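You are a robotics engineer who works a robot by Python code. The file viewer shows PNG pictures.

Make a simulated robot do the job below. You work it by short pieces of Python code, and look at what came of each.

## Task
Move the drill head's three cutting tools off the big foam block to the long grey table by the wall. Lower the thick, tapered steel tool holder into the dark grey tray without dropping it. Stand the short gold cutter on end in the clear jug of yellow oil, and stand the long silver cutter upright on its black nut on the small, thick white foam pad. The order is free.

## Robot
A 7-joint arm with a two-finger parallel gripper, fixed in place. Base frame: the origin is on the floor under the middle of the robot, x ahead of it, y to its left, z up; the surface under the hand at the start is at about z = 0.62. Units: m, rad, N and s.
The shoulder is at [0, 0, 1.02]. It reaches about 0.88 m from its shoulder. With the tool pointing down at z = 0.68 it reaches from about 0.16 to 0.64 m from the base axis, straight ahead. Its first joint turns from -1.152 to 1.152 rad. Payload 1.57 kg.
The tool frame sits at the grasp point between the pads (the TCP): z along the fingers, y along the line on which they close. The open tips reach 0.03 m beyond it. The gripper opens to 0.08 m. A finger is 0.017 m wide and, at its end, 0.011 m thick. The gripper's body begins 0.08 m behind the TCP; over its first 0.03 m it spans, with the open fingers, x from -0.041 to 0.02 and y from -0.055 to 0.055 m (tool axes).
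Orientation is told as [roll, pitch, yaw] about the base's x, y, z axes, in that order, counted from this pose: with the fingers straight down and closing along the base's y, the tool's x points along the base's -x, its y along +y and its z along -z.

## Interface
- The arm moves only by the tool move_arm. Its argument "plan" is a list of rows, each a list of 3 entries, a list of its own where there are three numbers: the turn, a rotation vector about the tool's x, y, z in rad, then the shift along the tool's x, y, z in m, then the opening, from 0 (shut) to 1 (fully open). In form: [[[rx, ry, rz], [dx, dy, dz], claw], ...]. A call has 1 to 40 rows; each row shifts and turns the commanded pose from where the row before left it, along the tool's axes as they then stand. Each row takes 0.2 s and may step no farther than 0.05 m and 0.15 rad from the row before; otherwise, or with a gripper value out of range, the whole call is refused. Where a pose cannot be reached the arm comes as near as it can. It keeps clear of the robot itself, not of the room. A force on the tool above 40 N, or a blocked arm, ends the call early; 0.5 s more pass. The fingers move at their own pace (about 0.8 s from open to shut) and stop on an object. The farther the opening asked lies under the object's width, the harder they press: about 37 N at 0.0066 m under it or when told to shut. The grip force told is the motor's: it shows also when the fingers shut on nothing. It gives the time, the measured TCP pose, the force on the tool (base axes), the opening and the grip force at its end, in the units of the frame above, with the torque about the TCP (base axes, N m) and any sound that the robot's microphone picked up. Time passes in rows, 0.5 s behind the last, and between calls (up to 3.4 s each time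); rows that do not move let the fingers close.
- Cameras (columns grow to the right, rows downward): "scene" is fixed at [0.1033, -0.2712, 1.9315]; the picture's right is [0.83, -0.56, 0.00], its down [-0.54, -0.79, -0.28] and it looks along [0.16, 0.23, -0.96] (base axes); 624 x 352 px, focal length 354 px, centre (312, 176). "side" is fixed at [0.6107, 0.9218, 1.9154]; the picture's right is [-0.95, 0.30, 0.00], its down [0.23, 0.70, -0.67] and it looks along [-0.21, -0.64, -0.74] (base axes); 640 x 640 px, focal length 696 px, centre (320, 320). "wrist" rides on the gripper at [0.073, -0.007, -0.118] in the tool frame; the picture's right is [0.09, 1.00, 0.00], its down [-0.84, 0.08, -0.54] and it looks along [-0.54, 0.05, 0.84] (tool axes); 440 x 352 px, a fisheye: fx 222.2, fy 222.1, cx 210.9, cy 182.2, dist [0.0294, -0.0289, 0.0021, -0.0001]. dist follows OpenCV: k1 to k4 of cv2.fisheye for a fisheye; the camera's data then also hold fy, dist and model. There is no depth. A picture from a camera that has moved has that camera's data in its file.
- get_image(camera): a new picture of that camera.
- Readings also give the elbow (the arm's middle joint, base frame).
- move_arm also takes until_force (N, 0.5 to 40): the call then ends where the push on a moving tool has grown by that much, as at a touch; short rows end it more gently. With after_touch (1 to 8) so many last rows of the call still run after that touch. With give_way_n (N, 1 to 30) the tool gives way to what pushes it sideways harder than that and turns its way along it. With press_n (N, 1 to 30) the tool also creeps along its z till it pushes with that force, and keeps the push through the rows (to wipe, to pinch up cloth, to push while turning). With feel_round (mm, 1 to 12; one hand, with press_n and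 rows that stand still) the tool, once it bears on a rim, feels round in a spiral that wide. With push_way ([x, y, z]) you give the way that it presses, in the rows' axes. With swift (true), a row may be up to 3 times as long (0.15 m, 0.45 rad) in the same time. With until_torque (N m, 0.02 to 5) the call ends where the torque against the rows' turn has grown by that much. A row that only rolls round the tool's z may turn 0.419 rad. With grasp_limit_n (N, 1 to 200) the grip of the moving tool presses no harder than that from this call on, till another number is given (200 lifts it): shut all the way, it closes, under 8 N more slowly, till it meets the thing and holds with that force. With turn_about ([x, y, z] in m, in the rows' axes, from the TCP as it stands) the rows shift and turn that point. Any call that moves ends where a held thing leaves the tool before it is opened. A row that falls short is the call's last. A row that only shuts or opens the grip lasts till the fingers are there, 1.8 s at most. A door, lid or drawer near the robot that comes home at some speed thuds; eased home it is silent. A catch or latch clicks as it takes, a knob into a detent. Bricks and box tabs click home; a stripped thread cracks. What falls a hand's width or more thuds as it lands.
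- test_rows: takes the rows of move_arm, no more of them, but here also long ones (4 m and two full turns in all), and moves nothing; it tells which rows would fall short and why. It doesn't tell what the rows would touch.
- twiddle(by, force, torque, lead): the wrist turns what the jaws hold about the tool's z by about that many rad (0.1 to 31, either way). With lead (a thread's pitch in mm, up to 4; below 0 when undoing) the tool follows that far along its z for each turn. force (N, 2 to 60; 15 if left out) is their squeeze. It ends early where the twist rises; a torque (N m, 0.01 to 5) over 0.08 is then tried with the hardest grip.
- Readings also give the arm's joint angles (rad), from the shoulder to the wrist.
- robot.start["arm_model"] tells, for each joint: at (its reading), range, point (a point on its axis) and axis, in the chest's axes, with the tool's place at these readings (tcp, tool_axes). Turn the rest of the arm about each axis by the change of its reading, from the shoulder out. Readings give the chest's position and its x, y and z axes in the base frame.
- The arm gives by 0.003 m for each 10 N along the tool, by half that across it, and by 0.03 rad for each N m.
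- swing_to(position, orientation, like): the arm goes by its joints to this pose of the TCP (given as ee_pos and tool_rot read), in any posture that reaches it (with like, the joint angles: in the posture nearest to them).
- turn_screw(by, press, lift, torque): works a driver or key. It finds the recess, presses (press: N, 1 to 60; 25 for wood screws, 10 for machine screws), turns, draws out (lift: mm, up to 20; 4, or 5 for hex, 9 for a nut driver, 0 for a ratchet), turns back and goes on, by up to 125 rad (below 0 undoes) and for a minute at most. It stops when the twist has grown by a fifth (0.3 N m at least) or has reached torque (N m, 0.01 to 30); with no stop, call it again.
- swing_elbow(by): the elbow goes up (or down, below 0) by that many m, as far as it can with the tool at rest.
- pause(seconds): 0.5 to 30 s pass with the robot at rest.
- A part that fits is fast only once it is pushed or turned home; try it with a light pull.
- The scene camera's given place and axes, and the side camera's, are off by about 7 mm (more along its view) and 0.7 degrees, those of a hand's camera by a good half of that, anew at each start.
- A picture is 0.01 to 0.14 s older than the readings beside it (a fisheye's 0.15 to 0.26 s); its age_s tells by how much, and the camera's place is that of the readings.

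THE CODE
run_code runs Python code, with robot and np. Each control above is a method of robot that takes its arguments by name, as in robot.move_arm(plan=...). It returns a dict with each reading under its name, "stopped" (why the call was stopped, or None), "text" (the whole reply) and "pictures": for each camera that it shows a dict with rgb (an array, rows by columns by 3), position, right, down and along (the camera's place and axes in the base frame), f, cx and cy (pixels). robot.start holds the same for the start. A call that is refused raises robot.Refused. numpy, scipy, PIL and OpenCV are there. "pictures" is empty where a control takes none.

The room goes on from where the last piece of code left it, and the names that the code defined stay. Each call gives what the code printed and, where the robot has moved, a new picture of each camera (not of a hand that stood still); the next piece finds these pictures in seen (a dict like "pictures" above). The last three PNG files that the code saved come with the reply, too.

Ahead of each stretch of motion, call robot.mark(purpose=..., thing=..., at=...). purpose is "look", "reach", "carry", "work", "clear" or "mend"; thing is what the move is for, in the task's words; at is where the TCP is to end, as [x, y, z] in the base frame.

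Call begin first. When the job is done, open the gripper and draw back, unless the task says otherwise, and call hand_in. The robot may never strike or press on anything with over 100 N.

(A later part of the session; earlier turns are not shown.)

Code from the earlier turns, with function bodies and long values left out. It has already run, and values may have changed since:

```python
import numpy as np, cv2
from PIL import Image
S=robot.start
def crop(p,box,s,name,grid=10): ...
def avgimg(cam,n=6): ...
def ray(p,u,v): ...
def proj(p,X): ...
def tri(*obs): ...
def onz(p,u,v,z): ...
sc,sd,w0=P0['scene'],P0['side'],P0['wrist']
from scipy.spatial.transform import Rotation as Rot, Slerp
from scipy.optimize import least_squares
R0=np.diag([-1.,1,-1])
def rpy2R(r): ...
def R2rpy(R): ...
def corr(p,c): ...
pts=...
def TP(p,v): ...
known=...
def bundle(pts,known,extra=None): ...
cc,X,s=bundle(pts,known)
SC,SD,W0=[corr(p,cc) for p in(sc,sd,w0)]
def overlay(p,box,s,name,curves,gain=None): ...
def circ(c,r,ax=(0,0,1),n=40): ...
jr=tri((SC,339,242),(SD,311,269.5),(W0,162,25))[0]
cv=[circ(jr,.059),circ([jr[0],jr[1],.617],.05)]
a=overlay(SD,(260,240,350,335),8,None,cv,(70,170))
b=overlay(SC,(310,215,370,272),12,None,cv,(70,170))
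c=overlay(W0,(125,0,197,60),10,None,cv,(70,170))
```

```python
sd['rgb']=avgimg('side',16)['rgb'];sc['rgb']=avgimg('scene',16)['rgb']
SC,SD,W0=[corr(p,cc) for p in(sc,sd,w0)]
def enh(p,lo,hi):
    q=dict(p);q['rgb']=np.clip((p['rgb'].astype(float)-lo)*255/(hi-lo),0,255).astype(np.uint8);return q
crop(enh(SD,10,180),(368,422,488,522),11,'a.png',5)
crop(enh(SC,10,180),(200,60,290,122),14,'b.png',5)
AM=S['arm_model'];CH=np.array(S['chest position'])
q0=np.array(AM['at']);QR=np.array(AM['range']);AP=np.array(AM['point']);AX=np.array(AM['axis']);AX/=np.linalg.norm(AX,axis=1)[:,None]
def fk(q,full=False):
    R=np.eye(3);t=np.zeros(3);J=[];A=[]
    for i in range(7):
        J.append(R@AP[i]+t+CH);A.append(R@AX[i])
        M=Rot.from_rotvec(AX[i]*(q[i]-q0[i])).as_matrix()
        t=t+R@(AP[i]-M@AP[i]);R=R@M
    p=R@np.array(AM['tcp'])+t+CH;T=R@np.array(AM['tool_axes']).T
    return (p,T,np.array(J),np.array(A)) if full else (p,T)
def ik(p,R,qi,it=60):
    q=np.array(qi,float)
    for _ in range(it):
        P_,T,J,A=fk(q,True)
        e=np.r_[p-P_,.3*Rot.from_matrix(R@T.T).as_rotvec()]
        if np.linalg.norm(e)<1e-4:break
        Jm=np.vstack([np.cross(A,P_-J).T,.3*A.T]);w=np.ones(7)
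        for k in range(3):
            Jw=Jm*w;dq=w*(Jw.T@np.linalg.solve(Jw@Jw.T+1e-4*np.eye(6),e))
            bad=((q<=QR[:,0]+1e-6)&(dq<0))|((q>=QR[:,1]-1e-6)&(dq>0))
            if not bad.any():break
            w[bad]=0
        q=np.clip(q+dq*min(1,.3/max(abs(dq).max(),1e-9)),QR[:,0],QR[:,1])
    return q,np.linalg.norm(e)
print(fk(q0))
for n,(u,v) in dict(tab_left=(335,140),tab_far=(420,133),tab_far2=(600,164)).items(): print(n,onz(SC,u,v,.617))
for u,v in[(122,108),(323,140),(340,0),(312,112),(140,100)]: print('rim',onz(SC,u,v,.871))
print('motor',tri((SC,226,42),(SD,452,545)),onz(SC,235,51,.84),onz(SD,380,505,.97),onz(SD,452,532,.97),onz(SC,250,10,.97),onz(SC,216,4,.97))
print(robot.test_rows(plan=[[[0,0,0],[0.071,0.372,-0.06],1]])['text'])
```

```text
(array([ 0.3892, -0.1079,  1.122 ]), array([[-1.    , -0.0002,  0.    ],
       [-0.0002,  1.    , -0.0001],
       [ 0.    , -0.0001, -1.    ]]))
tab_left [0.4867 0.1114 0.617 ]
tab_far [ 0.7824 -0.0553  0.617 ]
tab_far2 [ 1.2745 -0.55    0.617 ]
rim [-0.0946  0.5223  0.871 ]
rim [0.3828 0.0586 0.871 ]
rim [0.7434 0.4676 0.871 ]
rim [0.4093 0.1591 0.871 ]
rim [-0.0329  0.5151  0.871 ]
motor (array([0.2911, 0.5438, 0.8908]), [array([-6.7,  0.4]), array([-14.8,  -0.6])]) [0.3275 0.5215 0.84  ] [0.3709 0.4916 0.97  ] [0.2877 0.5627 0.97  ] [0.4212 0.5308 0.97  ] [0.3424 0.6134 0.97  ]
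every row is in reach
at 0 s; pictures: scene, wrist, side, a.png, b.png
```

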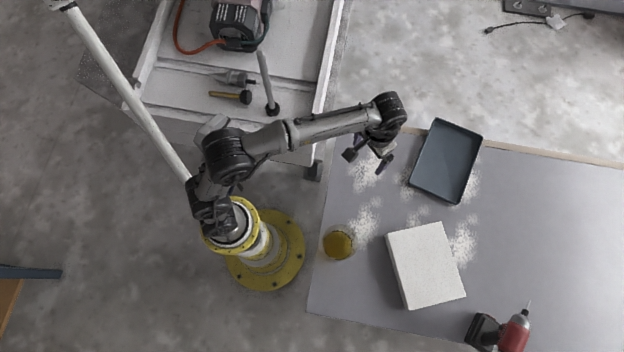

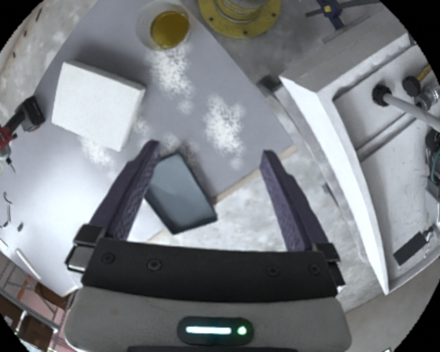

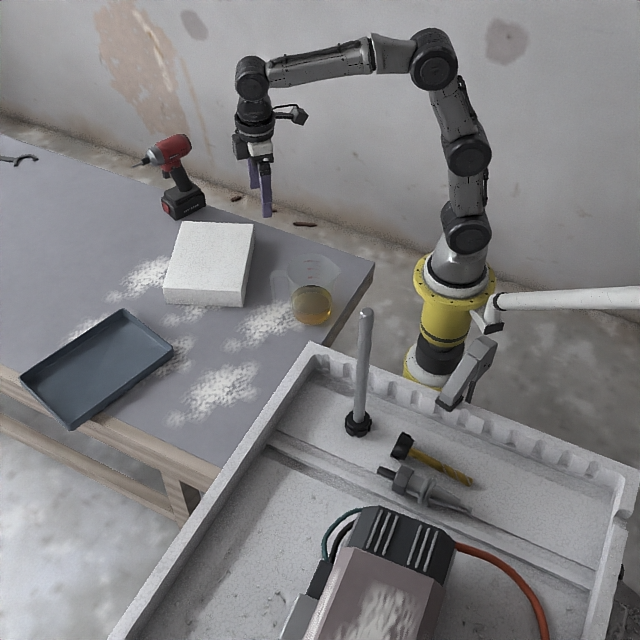

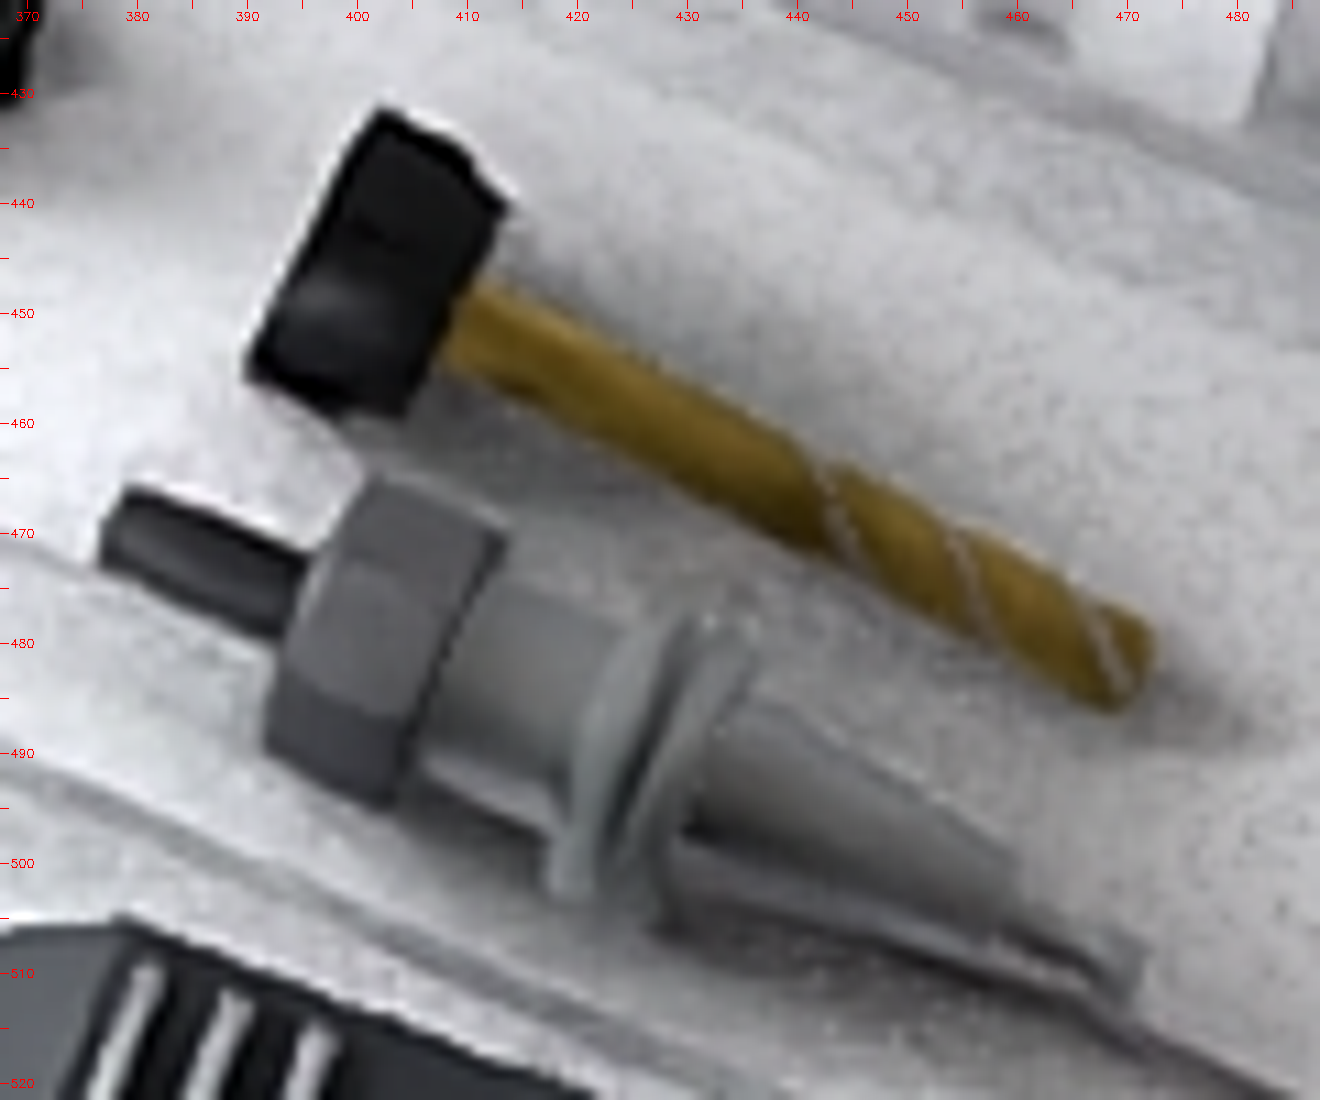

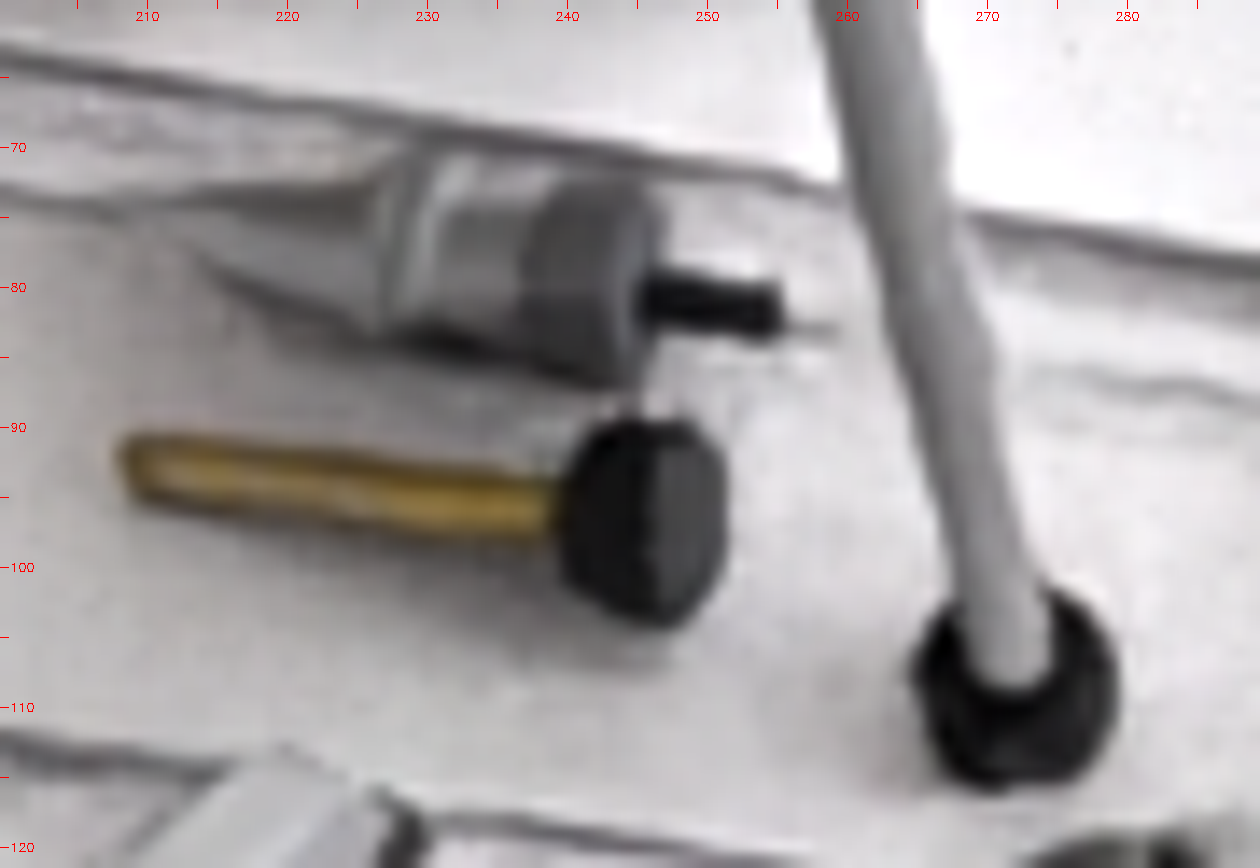

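```python
from scipy.interpolate import BSpline
state=dict(S)
def pose(r=None):
    r=r or state
    return np.array(r['ee_pos']),rpy2R(r['tool_rot'])
cmd=list(pose())
def path(wps,start=None,v=.045,w=.13,acc=3,deg=2):
    """smooth curve with wps (pos,R) as control points"""
    W=[tuple(start or cmd)]+[(np.array(p,float),R) for p,R in wps]
    n=len(W);k=min(deg,n-1);kn=np.r_[[0]*k,np.linspace(0,1,n-k+1),[1]*k]
    Q=[Rot.from_matrix(R).as_quat() for _,R in W]
    for i in range(1,n):
        if Q[i]@Q[i-1]<0:Q[i]=-Q[i]
    u=np.linspace(0,1,1500);Ps=BSpline(kn,np.array([p for p,_ in W]),k);Qs=BSpline(kn,np.array(Q),k)
    Pp=Ps(u);Rr=Rot.from_quat(Qs(u))
    d=np.maximum(np.linalg.norm(np.diff(Pp,axis=0),axis=1)/v,(Rr[:-1].inv()*Rr[1:]).magnitude()/w)+1e-9
    s=np.r_[0,np.cumsum(d)];N=1
    while True:
        i=np.arange(N);sp=np.minimum(1,np.minimum(i+1,N-i)/acc)
        if sp.sum()>=s[-1]:break
        N+=1
    uu=np.interp(np.cumsum(sp)/sp.sum()*s[-1],s,u)
    return [(Ps(x),Rot.from_quat(Qs(x)).as_matrix()) for x in uu]
def torows(ps,claw,start=None):
    p,R=start or cmd;rows=[]
    cl=np.broadcast_to(claw,len(ps))
    for (p2,R2),c in zip(ps,cl):
        rows.append([Rot.from_matrix(R.T@R2).as_rotvec().tolist(),(R.T@(p2-p)).tolist(),float(c)]);p,R=p2,R2
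    return rows
def run(ps,claw,**kw):
    global state,cmd
    r=robot.move_arm(plan=torows(ps,claw),**kw);state=r
    print(r['text']);p,R=pose()
    print('  err',p-ps[-1][0],Rot.from_matrix(R@ps[-1][1].T).as_rotvec(),'stopped',r['stopped'],'rows',len(ps))
    cmd=list(pose()) if r['stopped'] else list(ps[-1])
    return r
def snap(cam,n=6):
    p=avgimg(cam,n);p['cam']=cam;p['tp'],p['tR']=pose();return p
Rv=rpy2R([0,0,0])
tgt=[.3173,.2645,1.195]
ps=path([([.375,0.03,1.2],Rv),([.325,.22,1.21],Rv),(tgt,Rv)])
print(np.array([p for p,_ in ps]))
t=robot.test_rows(plan=torows(ps,1))['text'];print(t)
if t.startswith('every'):
    robot.mark(purpose='reach',thing='long silver cutter',at=[.3173,.2645,1.11])
    run(ps,np.linspace(1,.75,len(ps)))
    w1,sd1,sc1=snap('wrist'),snap('side'),snap('scene')
    crop(w1,(0,0,440,352),3,'a.png');crop(sd1,(310,220,420,350),8,'b.png',5)
```

```text
[[ 0.3873 -0.0946  1.1285]
 [ 0.3845 -0.0688  1.1424]
 [ 0.3795 -0.0295  1.1616]
 [ 0.3736  0.0108  1.1784]
 [ 0.3663  0.0521  1.1921]
 [ 0.3576  0.0942  1.2016]
 [ 0.3469  0.1367  1.2055]
 [ 0.3361  0.1794  1.2062]
 [ 0.3259  0.2222  1.2036]
 [ 0.3199  0.2506  1.1989]
 [ 0.3173  0.2645  1.195 ]]
every row is in reach
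t: 2.9
ee_pos: [0.3174, 0.2659, 1.1956]
tool_rot: [-0.004, -0.002, -0.001]
wrist_force: [0.1, -0.6, -0.4]
ft_torque: [-0.02, 0.0, 0.0]
grip_width: 0.0591
gripper_force: 0.0
joint angles: [-0.696, 0.251, 0.047, 1.199, -0.003, 1.642, 0.698]
elbow: [0.0973, 0.0793, 1.3678]
joints allow a turn about the tool's z of: [2.269, -3.665]
chest position: [0.0007, -0.0015, 1.0195]
chest axes: [[1.0, 0.0, 0.0], [0.0, 1.0, 0.0], [0.0, 0.0, 1.0]]
  err [0.0001 0.0014 0.0006] [-0.004 -0.002 -0.001] stopped None rows 11
at 3 s; pictures: scene, wrist, side, a.png, b.png
```

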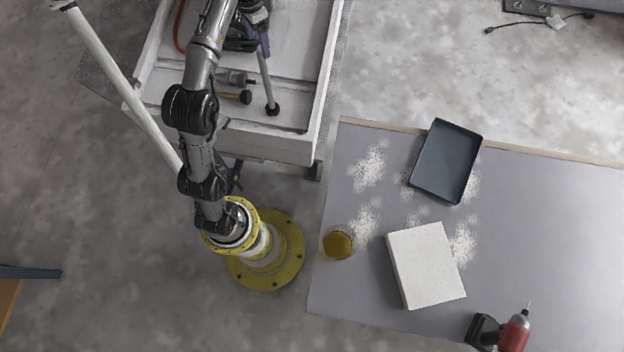

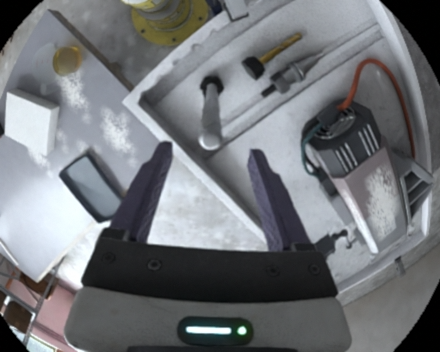

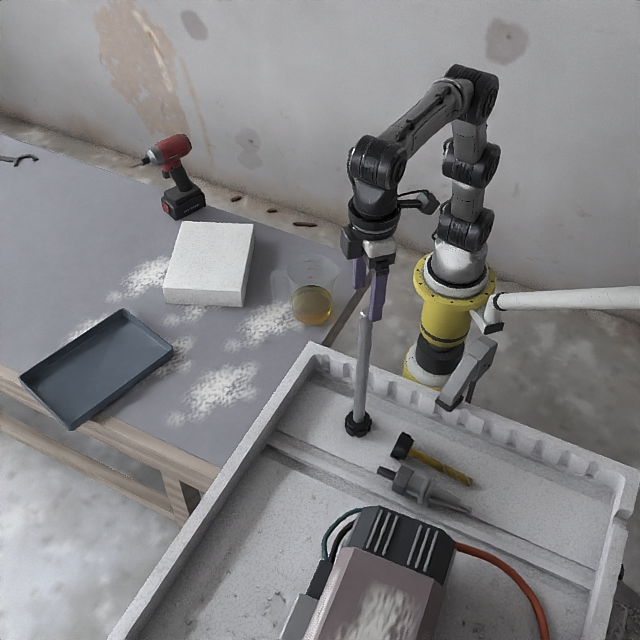

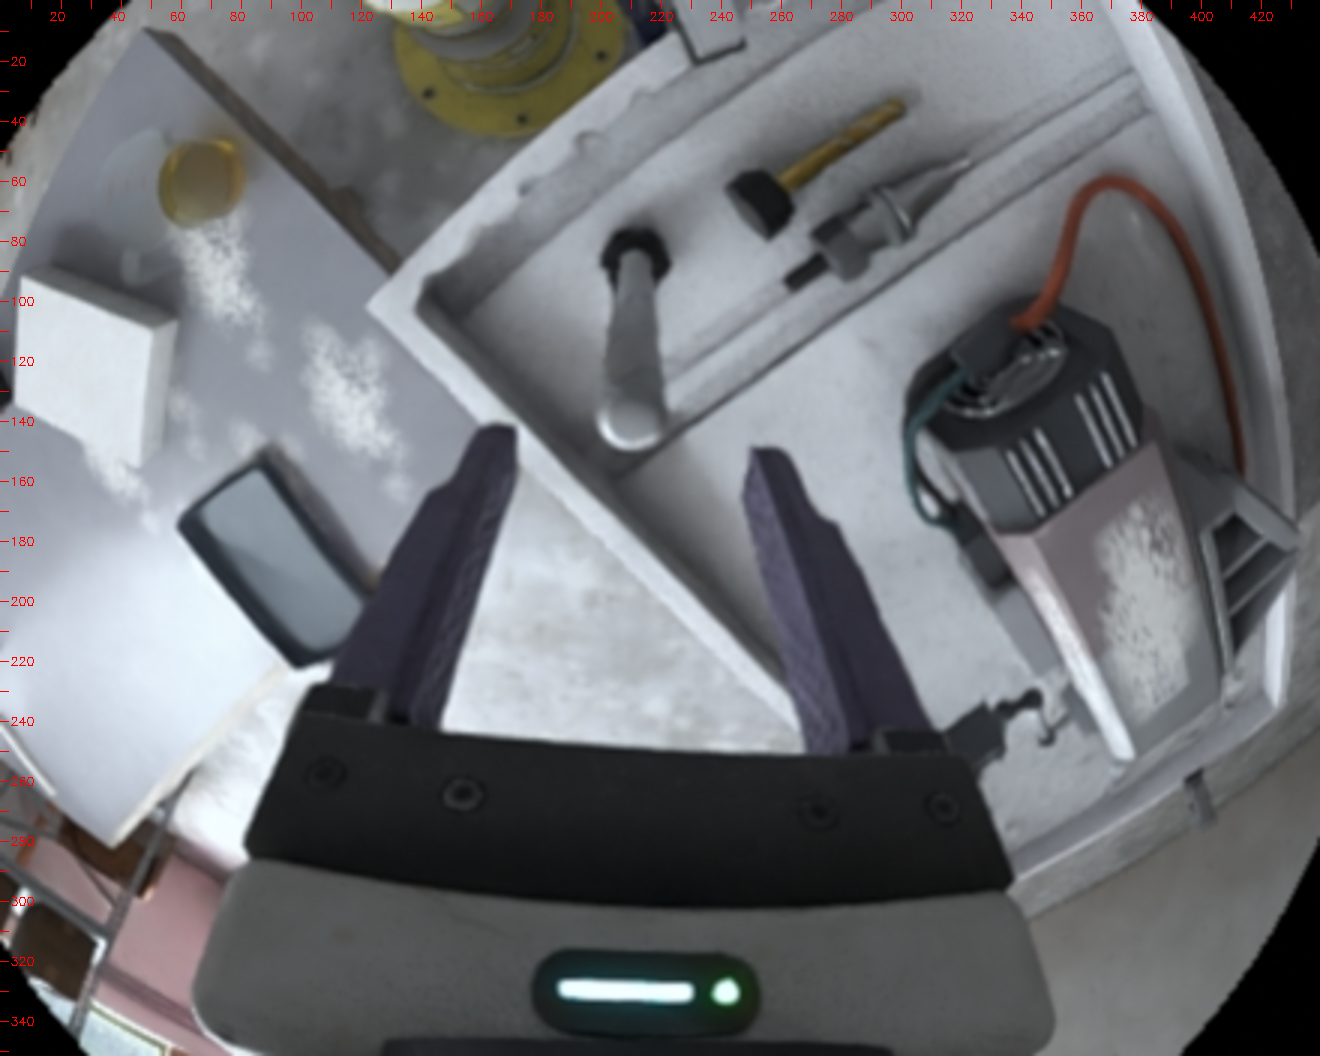

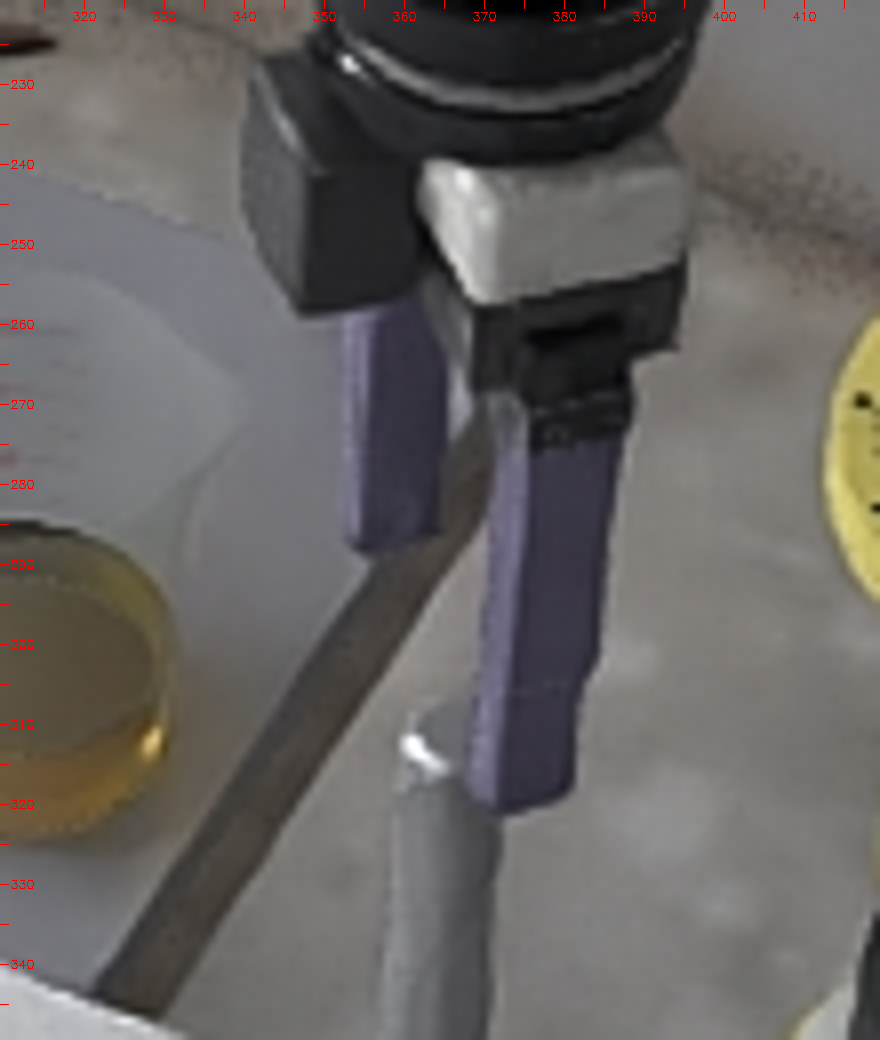

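```python
add={'stop':(210.3,140.5),'gtip':(300.3,34),'gnut':(253,67.7),'hstub':(262.3,94.8),'blk':(121,101.3),'tabc':(47.5,9),'padA':(49.5,109),'padB':(46.5,155),'padD':(6.5,91.5),'padAb':(59,105.7)}
for n,uv in add.items():
    print(n,proj(corr(w1,cc),X[n]),uv);pts[n].append((w1,*uv))
kn=[(sd,TP(w1,[0,.0406,.03]),376.7,319.7,1),(sd,TP(w1,[0,-.0296,.03]),360,287.3,1),(w1,TP(w1,[.0085,-.0296,.03]),171.5,141.3,1.5),(w1,TP(w1,[.0085,.0296,.03]),249.7,148.3,1.5)]
for p,Y,u,v,s_ in kn: print(proj(corr(p,cc),Y)-[u,v])
known+=kn
cc,X,s=bundle(pts,known)
print(cc.reshape(3,6),s.cost)
for n in X: print(n,X[n],[ (proj(corr(p,cc),X[n])-[u,v]).round(1) for p,u,v in pts[n]])
crop(enh(w1,10,210),(190,20,330,110),9,'a.png',5)
```

```text
stop [211.5271 140.1693] (210.3, 140.5)
gtip [298.9445  34.1496] (300.3, 34)
gnut [251.7461  66.797 ] (253, 67.7)
hstub [262.4662  95.1113] (262.3, 94.8)
blk [121.1323 101.418 ] (121, 101.3)
tabc [45.8859  9.4821] (47.5, 9)
padA [ 50.2151 110.3365] (49.5, 109)
padB [ 45.8513 155.8753] (46.5, 155)
padD [ 6.5951 91.8084] (6.5, 91.5)
padAb [ 59.0454 105.5731] (59, 105.7)
[ 0.4614 -0.0308]
[ 0.5118 -0.4598]
[ 2.753  -1.4921]
[ 1.9457 -1.8426]
[[ 0.0115 -0.0002 -0.0101  0.0022  0.     -0.0028]
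 [-0.0003  0.0033  0.0045  0.0083  0.0037 -0.0045]
 [ 0.0031  0.0016 -0.0058  0.0078 -0.0008 -0.0014]] 30.61336893333644
padA [ 0.4164 -0.2947  0.6723] [array([-0.1,  1.1]), array([-0.2, -0.3]), array([ 0.4, -0.3]), array([0.8, 0.9])]
padB [ 0.6008 -0.3653  0.6723] [array([-0.7,  0.2]), array([-0.2,  0.1]), array([-0.1, -0.1]), array([-0.4,  0.5])]
padC [ 0.5074 -0.608   0.6722] [array([ 0.1, -0.4]), array([-0. , -0.1]), array([-0.3, -0.3])]
padD [ 0.3211 -0.5345  0.6724] [array([ 0.5, -0.2]), array([0.1, 0. ]), array([-0.2, -0.3]), array([ 0.3, -0. ])]
padAb [ 0.4164 -0.2945  0.615 ] [array([ 0.2, -0.1]), array([-0.5, -0.3]), array([ 0.2, -0.5]), array([ 0.2, -0.3])]
T1 [ 0.6062 -0.1894  0.6394] [array([0.1, 0. ]), array([1.2, 0.3]), array([-0.5,  1.8])]
T2 [ 0.8629 -0.0387  0.6395] [array([-0.1,  0.6]), array([-0.3, -0.1]), array([ 0.6, -0.1])]
T3 [ 0.9636 -0.2089  0.6401] [array([-0.1, -0.4]), array([0.1, 0.4]), array([-1.1, -0. ])]
T4 [ 0.7062 -0.3609  0.6389] [array([ 0.1, -0.2]), array([ 0.1, -0.1])]
tabc [ 0.0322 -0.3471  0.6142] [array([-0.4, -0.2]), array([-0. ,  0.2]), array([-1.,  0.])]
stop [0.3171 0.265  1.1395] [array([0.4, 0.1]), array([ 0. , -0.1]), array([ 0.1, -0.1])]
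snut [0.3152 0.2637 0.8481] [array([-0.1, -0.2]), array([ 0., -0.]), array([-0.1, -0. ])]
gtip [0.1681 0.4386 0.8311] [array([ 0.1, -0.3]), array([0.3, 0. ]), array([-0.4,  0.2])]
gnut [0.2615 0.3424 0.8481] [array([-0.1,  0. ]), array([-0.5,  0.5]), array([1.1, 0.1]), array([-0.6, -0.7])]
hstub [0.3181 0.373  0.8468] [array([-0. ,  0.3]), array([-0. , -0.1]), array([0.2, 0.1])]
blk [0.3488 0.0743 0.8706] [array([ 0.1, -0.1]), array([-0.1,  0.2]), array([ 0.1, -0.1])]
blkb [0.347  0.0734 0.6175] [array([0., 0.]), array([0., 0.])]
at 3 s; pictures: a.png
```

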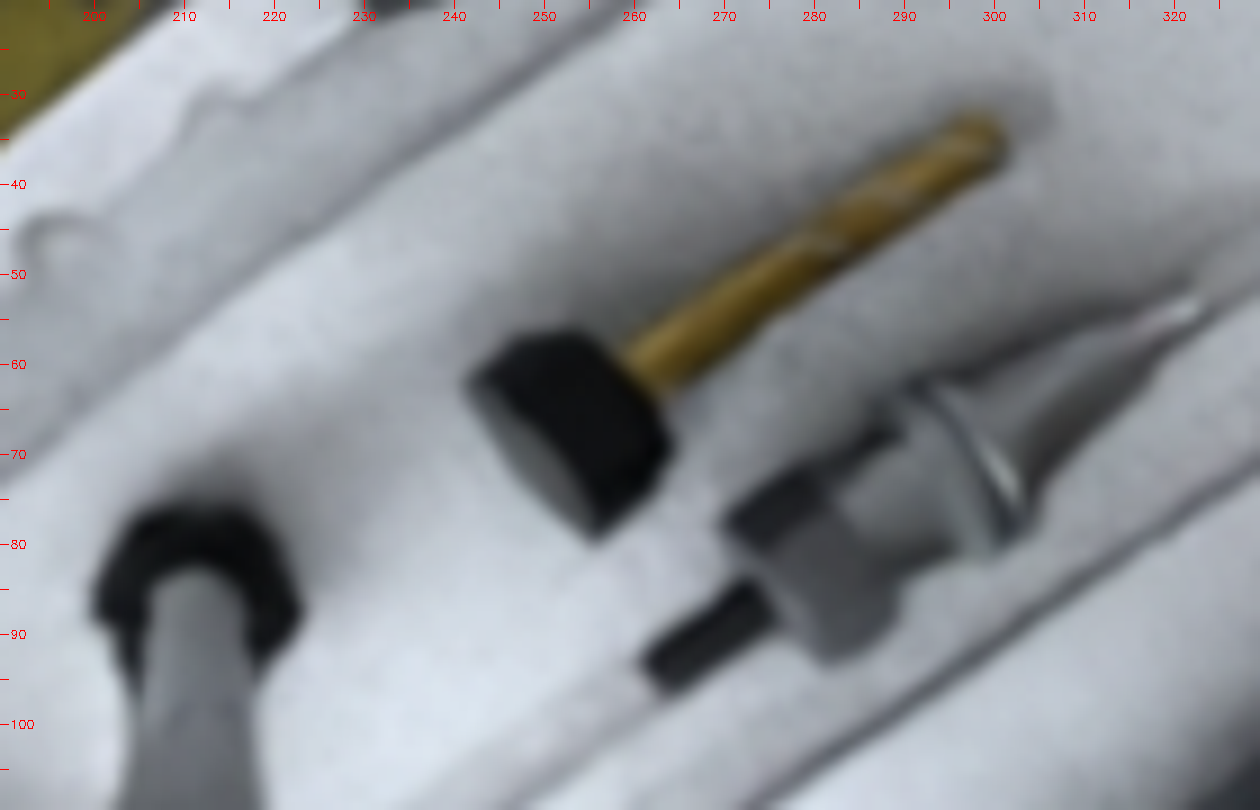

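```python
ps=path([([.3168,.2643,1.112],Rv)],v=.03,acc=2)
n=len(ps);ps+= [ps[-1]]*4
r=run(ps,list(np.linspace(.75,.5,n))+[0]*4)
crop(snap('wrist'),(110,60,330,280),4,'a.png')
```

```text
t: 5.1
ee_pos: [0.3192, 0.264, 1.1119]
tool_rot: [-0.002, 0.0, -0.001]
wrist_force: [-0.3, -0.2, -0.4]
mean force: [0.16, 0.13, 0.07]
ft_torque: [0.02, 0.0, -0.02]
grip_width: 0.0206
gripper_force: 37.3
joint angles: [-0.695, 0.178, 0.178, 1.422, -0.003, 1.363, 0.698]
elbow: [0.0939, 0.0807, 1.366]
joints allow a turn about the tool's z of: [2.269, -3.665]
chest position: [0.0007, -0.0015, 1.0195]
chest axes: [[1.0, 0.0, 0.0], [0.0, 1.0, 0.0], [0.0, 0.0, 1.0]]
  err [ 0.0024 -0.0003 -0.0001] [-0.002  0.    -0.001] stopped None rows 8
at 5 s; pictures: scene, wrist, side, a.png
```

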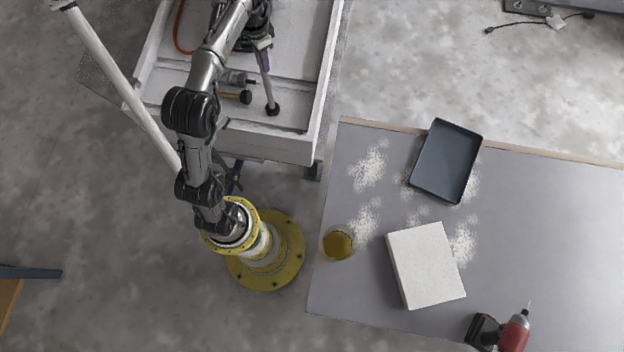

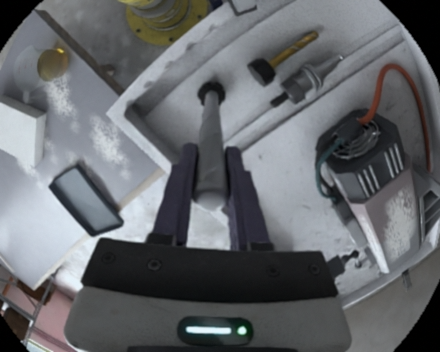

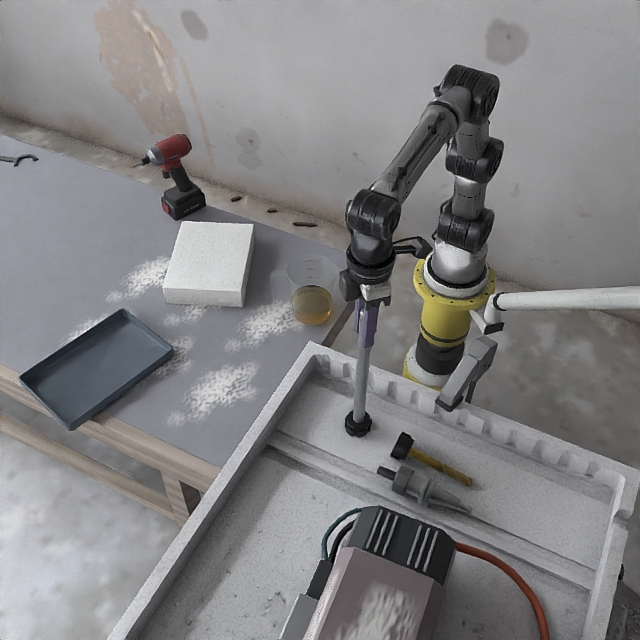

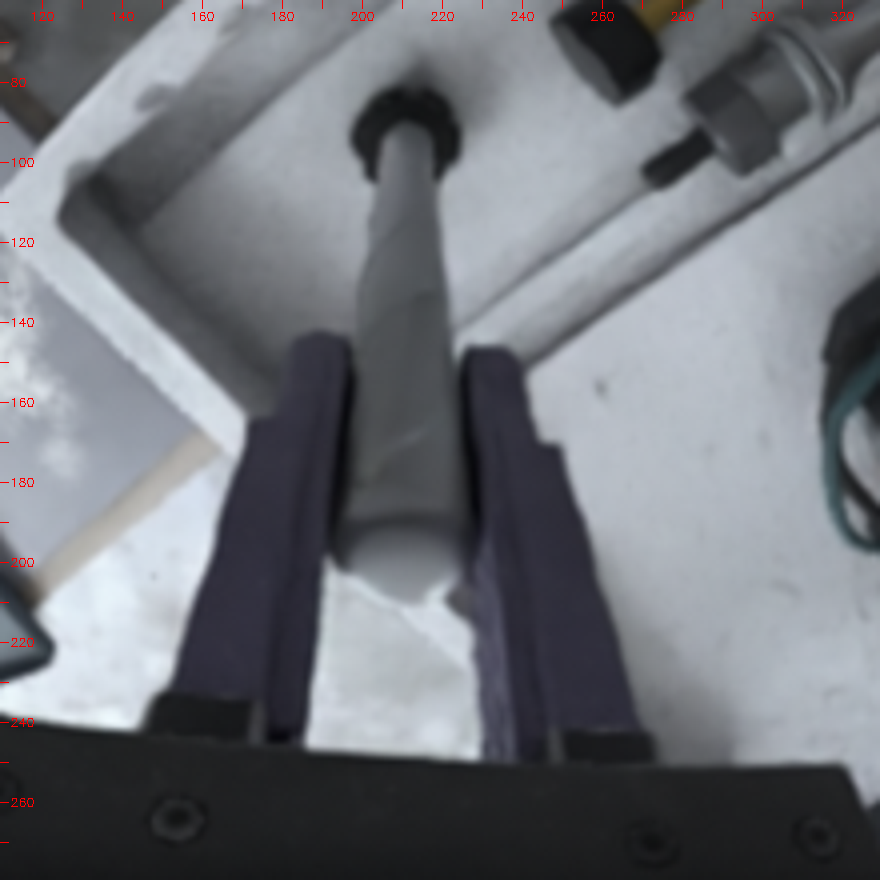

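```python
w2=snap('wrist',10)
cmd=[pose()[0],Rv]
PADP=np.array([.452,-.405])
ps=path([([.319,.264,1.2],Rv),([.345,.17,1.215],Rv),([.39,-.05,1.21],Rv),([*PADP,1.10],Rv),([*PADP,.985],Rv)],v=.035,acc=5)
print(np.array([p for p,_ in ps]))
t=robot.test_rows(plan=torows(ps+[(np.array([*PADP,.955]),Rv),(np.array([*PADP,1.07]),Rv)],0))['text'];print(t)
if t.startswith('every'):
    robot.mark(purpose='carry',thing='long silver cutter',at=[*PADP,.963])
    run(ps,0)
    sd3,sc3,w3=snap('side'),snap('scene'),snap('wrist')
    p,R=pose()
    cv=[circ(p+[0,0,-.289],.025),circ(p+[0,0,-.264],.025),np.linspace(p,p+[0,0,-.264],20)]
    overlay(corr(sd3,cc),(150,100,260,300),6,'a.png',cv)
    crop(w3,(110,60,330,280),4,'b.png')
```

```text
[[ 0.3192  0.2639  1.1187]
 [ 0.3193  0.2633  1.1321]
 [ 0.32    0.2608  1.1522]
 [ 0.3221  0.2531  1.178 ]
 [ 0.3279  0.2317  1.2026]
 [ 0.3365  0.2001  1.2097]
 [ 0.3444  0.1673  1.212 ]
 [ 0.3518  0.1344  1.213 ]
 [ 0.3589  0.1014  1.2131]
 [ 0.3658  0.0684  1.2127]
 [ 0.3725  0.0353  1.2113]
 [ 0.379   0.0023  1.2082]
 [ 0.3853 -0.0305  1.2035]
 [ 0.3914 -0.0632  1.1976]
 [ 0.3974 -0.0957  1.1907]
 [ 0.4033 -0.128   1.183 ]
 [ 0.4091 -0.1602  1.1746]
 [ 0.4148 -0.1922  1.1656]
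 [ 0.4204 -0.2241  1.1561]
 [ 0.4259 -0.2557  1.1455]
 [ 0.4313 -0.2865  1.1329]
 [ 0.4365 -0.3162  1.1177]
 [ 0.4413 -0.344   1.0992]
 [ 0.4457 -0.3687  1.0767]
 [ 0.4491 -0.3885  1.0496]
 [ 0.451  -0.3991  1.0249]
 [ 0.4517 -0.4036  1.0052]
 [ 0.452  -0.4048  0.9917]
 [ 0.452  -0.405   0.985 ]]
every row is in reach
t: 11.3
ee_pos: [0.4491, -0.4035, 0.9864]
tool_rot: [-0.004, 0.0, -0.001]
wrist_force: [-0.1, 0.4, -4.1]
ft_torque: [0.01, -0.02, 0.03]
grip_width: 0.0206
gripper_force: 37.4
joint angles: [0.731, 0.88, 0.098, 0.724, -0.002, 1.436, -0.73]
elbow: [0.2325, -0.2088, 1.2161]
joints allow a turn about the tool's z of: [3.665, -2.269]
chest position: [0.0007, -0.0015, 1.0195]
chest axes: [[1.0, 0.0, 0.0], [0.0, 1.0, 0.0], [0.0, 0.0, 1.0]]
  err [-0.0029  0.0015  0.0014] [-0.004  0.    -0.001] stopped None rows 29
at 11 s; pictures: scene, wrist, side, a.png, b.png
```

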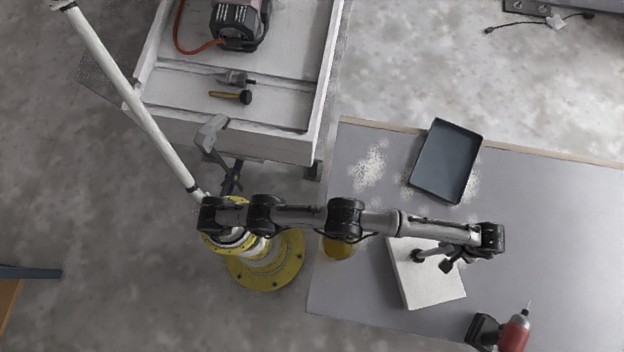

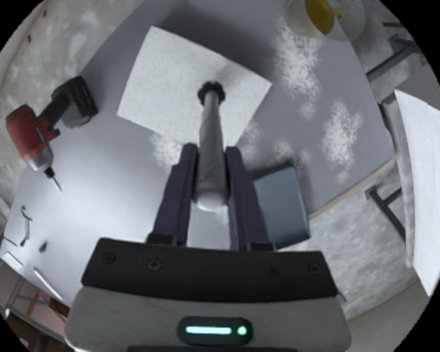

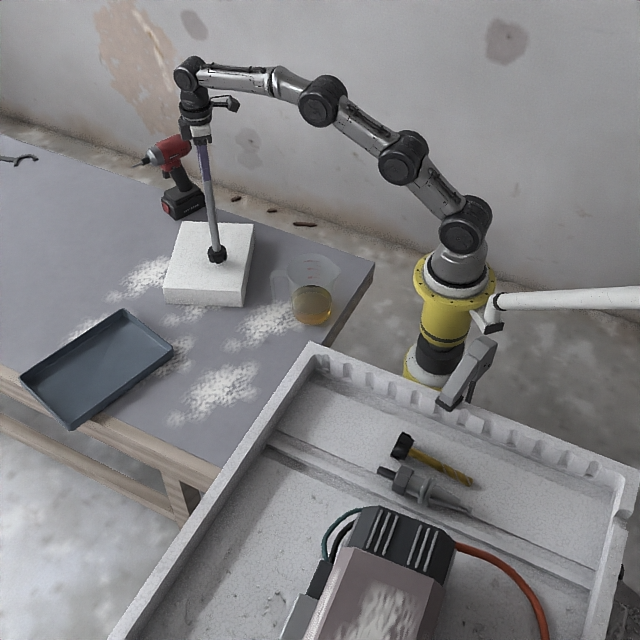

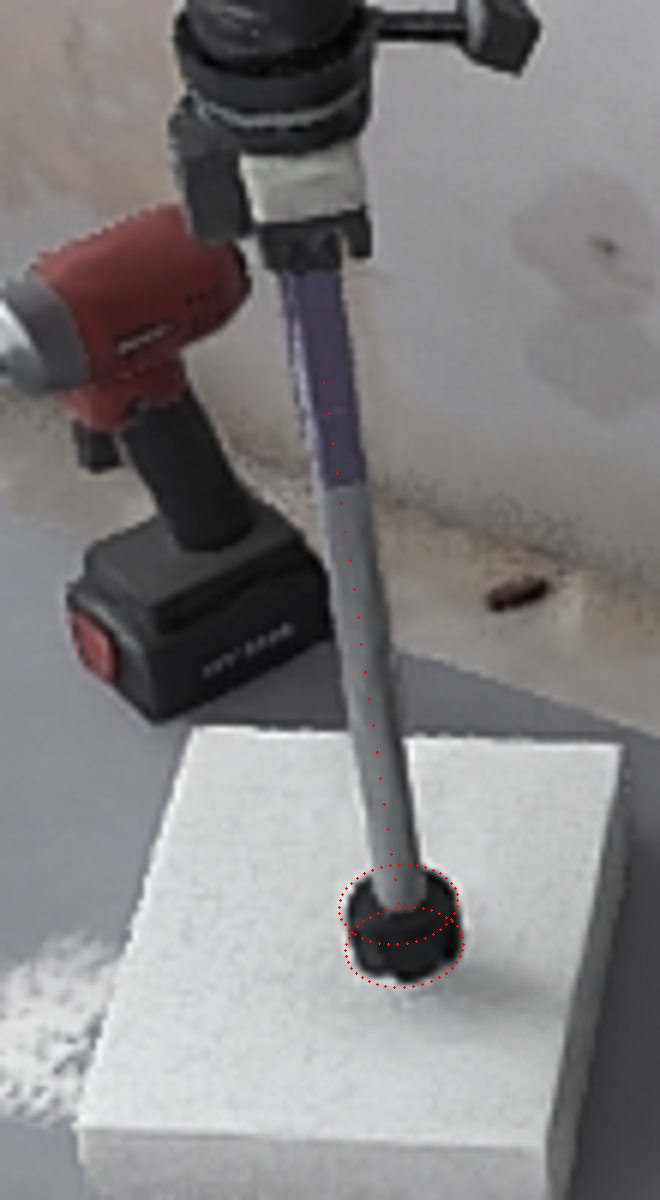

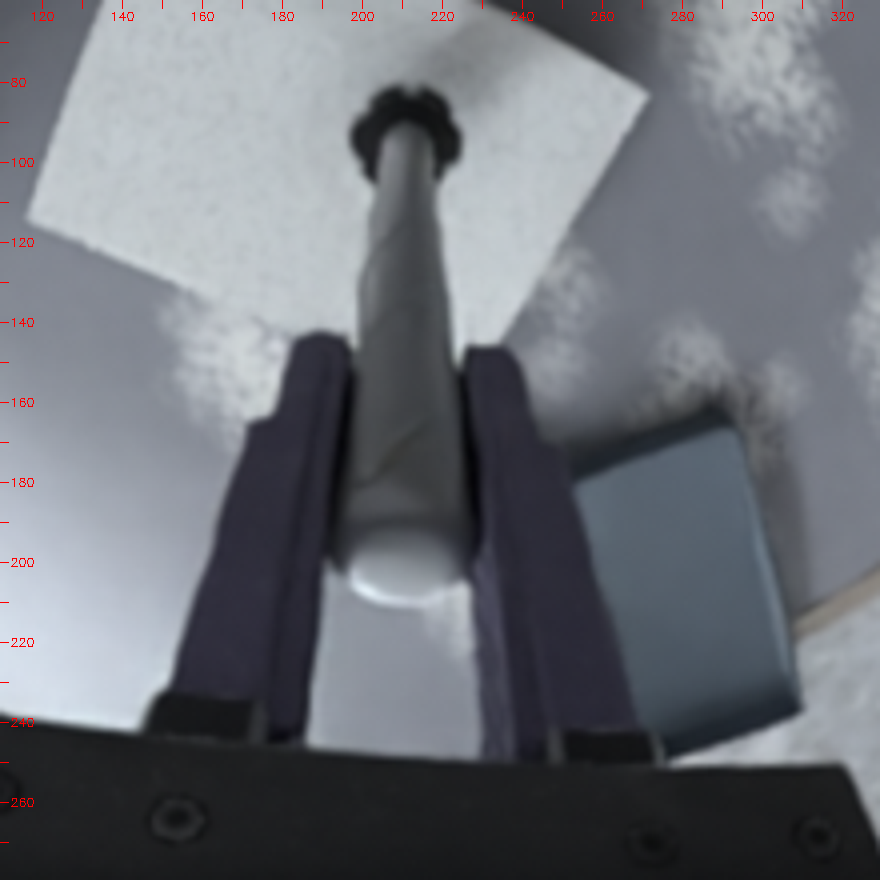

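```python
cmd=[pose()[0],Rv]
p=cmd[0].copy()
ps=[(p-[0,0,d],Rv) for d in np.r_[.005,.01,.015,np.arange(.018,.036,.0015)]]
r=run(ps,0,until_force=3)
```

```text
t: 13.7
ee_pos: [0.4478, -0.4043, 0.9649]
tool_rot: [-0.002, 0.0, -0.001]
wrist_force: [0.5, -1.3, -2.3]
ft_torque: [0.01, -0.02, 0.04]
grip_width: 0.0206
gripper_force: 36.5
joint angles: [0.733, 0.874, 0.131, 0.759, -0.002, 1.374, -0.73]
elbow: [0.229, -0.2111, 1.2099]
joints allow a turn about the tool's z of: [3.665, -2.269]
chest position: [0.0007, -0.0015, 1.0195]
chest axes: [[1.0, 0.0, 0.0], [0.0, 1.0, 0.0], [0.0, 0.0, 1.0]]
stopped in row 9: the force on the tool changed by as much as was asked; the commanded pose now lies on the row's line, as far along as the tool got
  err [-0.0013 -0.0008  0.013 ] [-0.002  0.    -0.001] stopped stopped in row 9: the force on the tool changed by as much as was asked; the commanded pose now lies on the row's line, as far along as the tool got rows 15
at 14 s; pictures: scene, wrist, side
```

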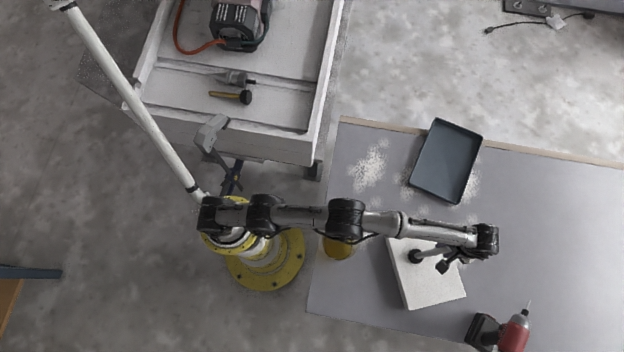

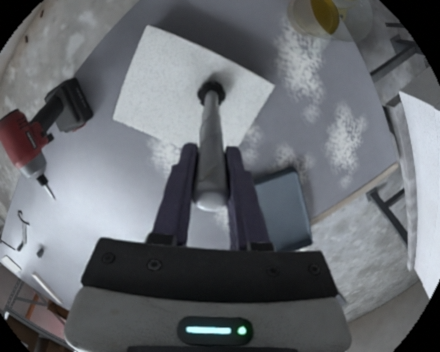

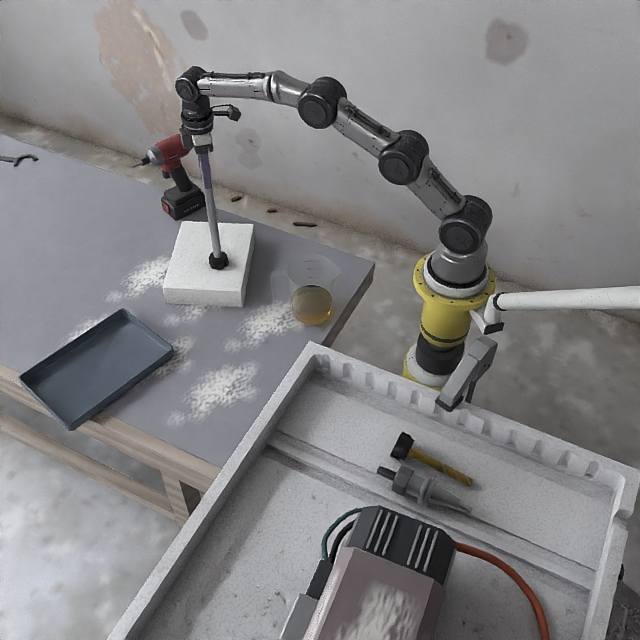

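```python
r=robot.pause(seconds=0.5);state=r;print(r['text'])
crop(enh(w2,10,210),(235,20,355,115),11,'a.png',5)
crop(enh(sc3,10,200),(170,80,270,210),8,'b.png',5)
```

```text
t: 14.2
ee_pos: [0.4479, -0.4043, 0.9649]
tool_rot: [-0.002, 0.0, -0.001]
wrist_force: [-0.1, 0.5, -3.3]
mean force: [0.22, -0.05, -2.79]
ft_torque: [0.07, -0.02, -0.02]
grip_width: 0.0206
gripper_force: 37.0
joint angles: [0.733, 0.874, 0.131, 0.759, -0.002, 1.374, -0.73]
elbow: [0.229, -0.2111, 1.2099]
chest position: [0.0007, -0.0015, 1.0195]
chest axes: [[1.0, 0.0, 0.0], [0.0, 1.0, 0.0], [0.0, 0.0, 1.0]]
at 14 s; pictures: scene, wrist, side, a.png, b.png
```

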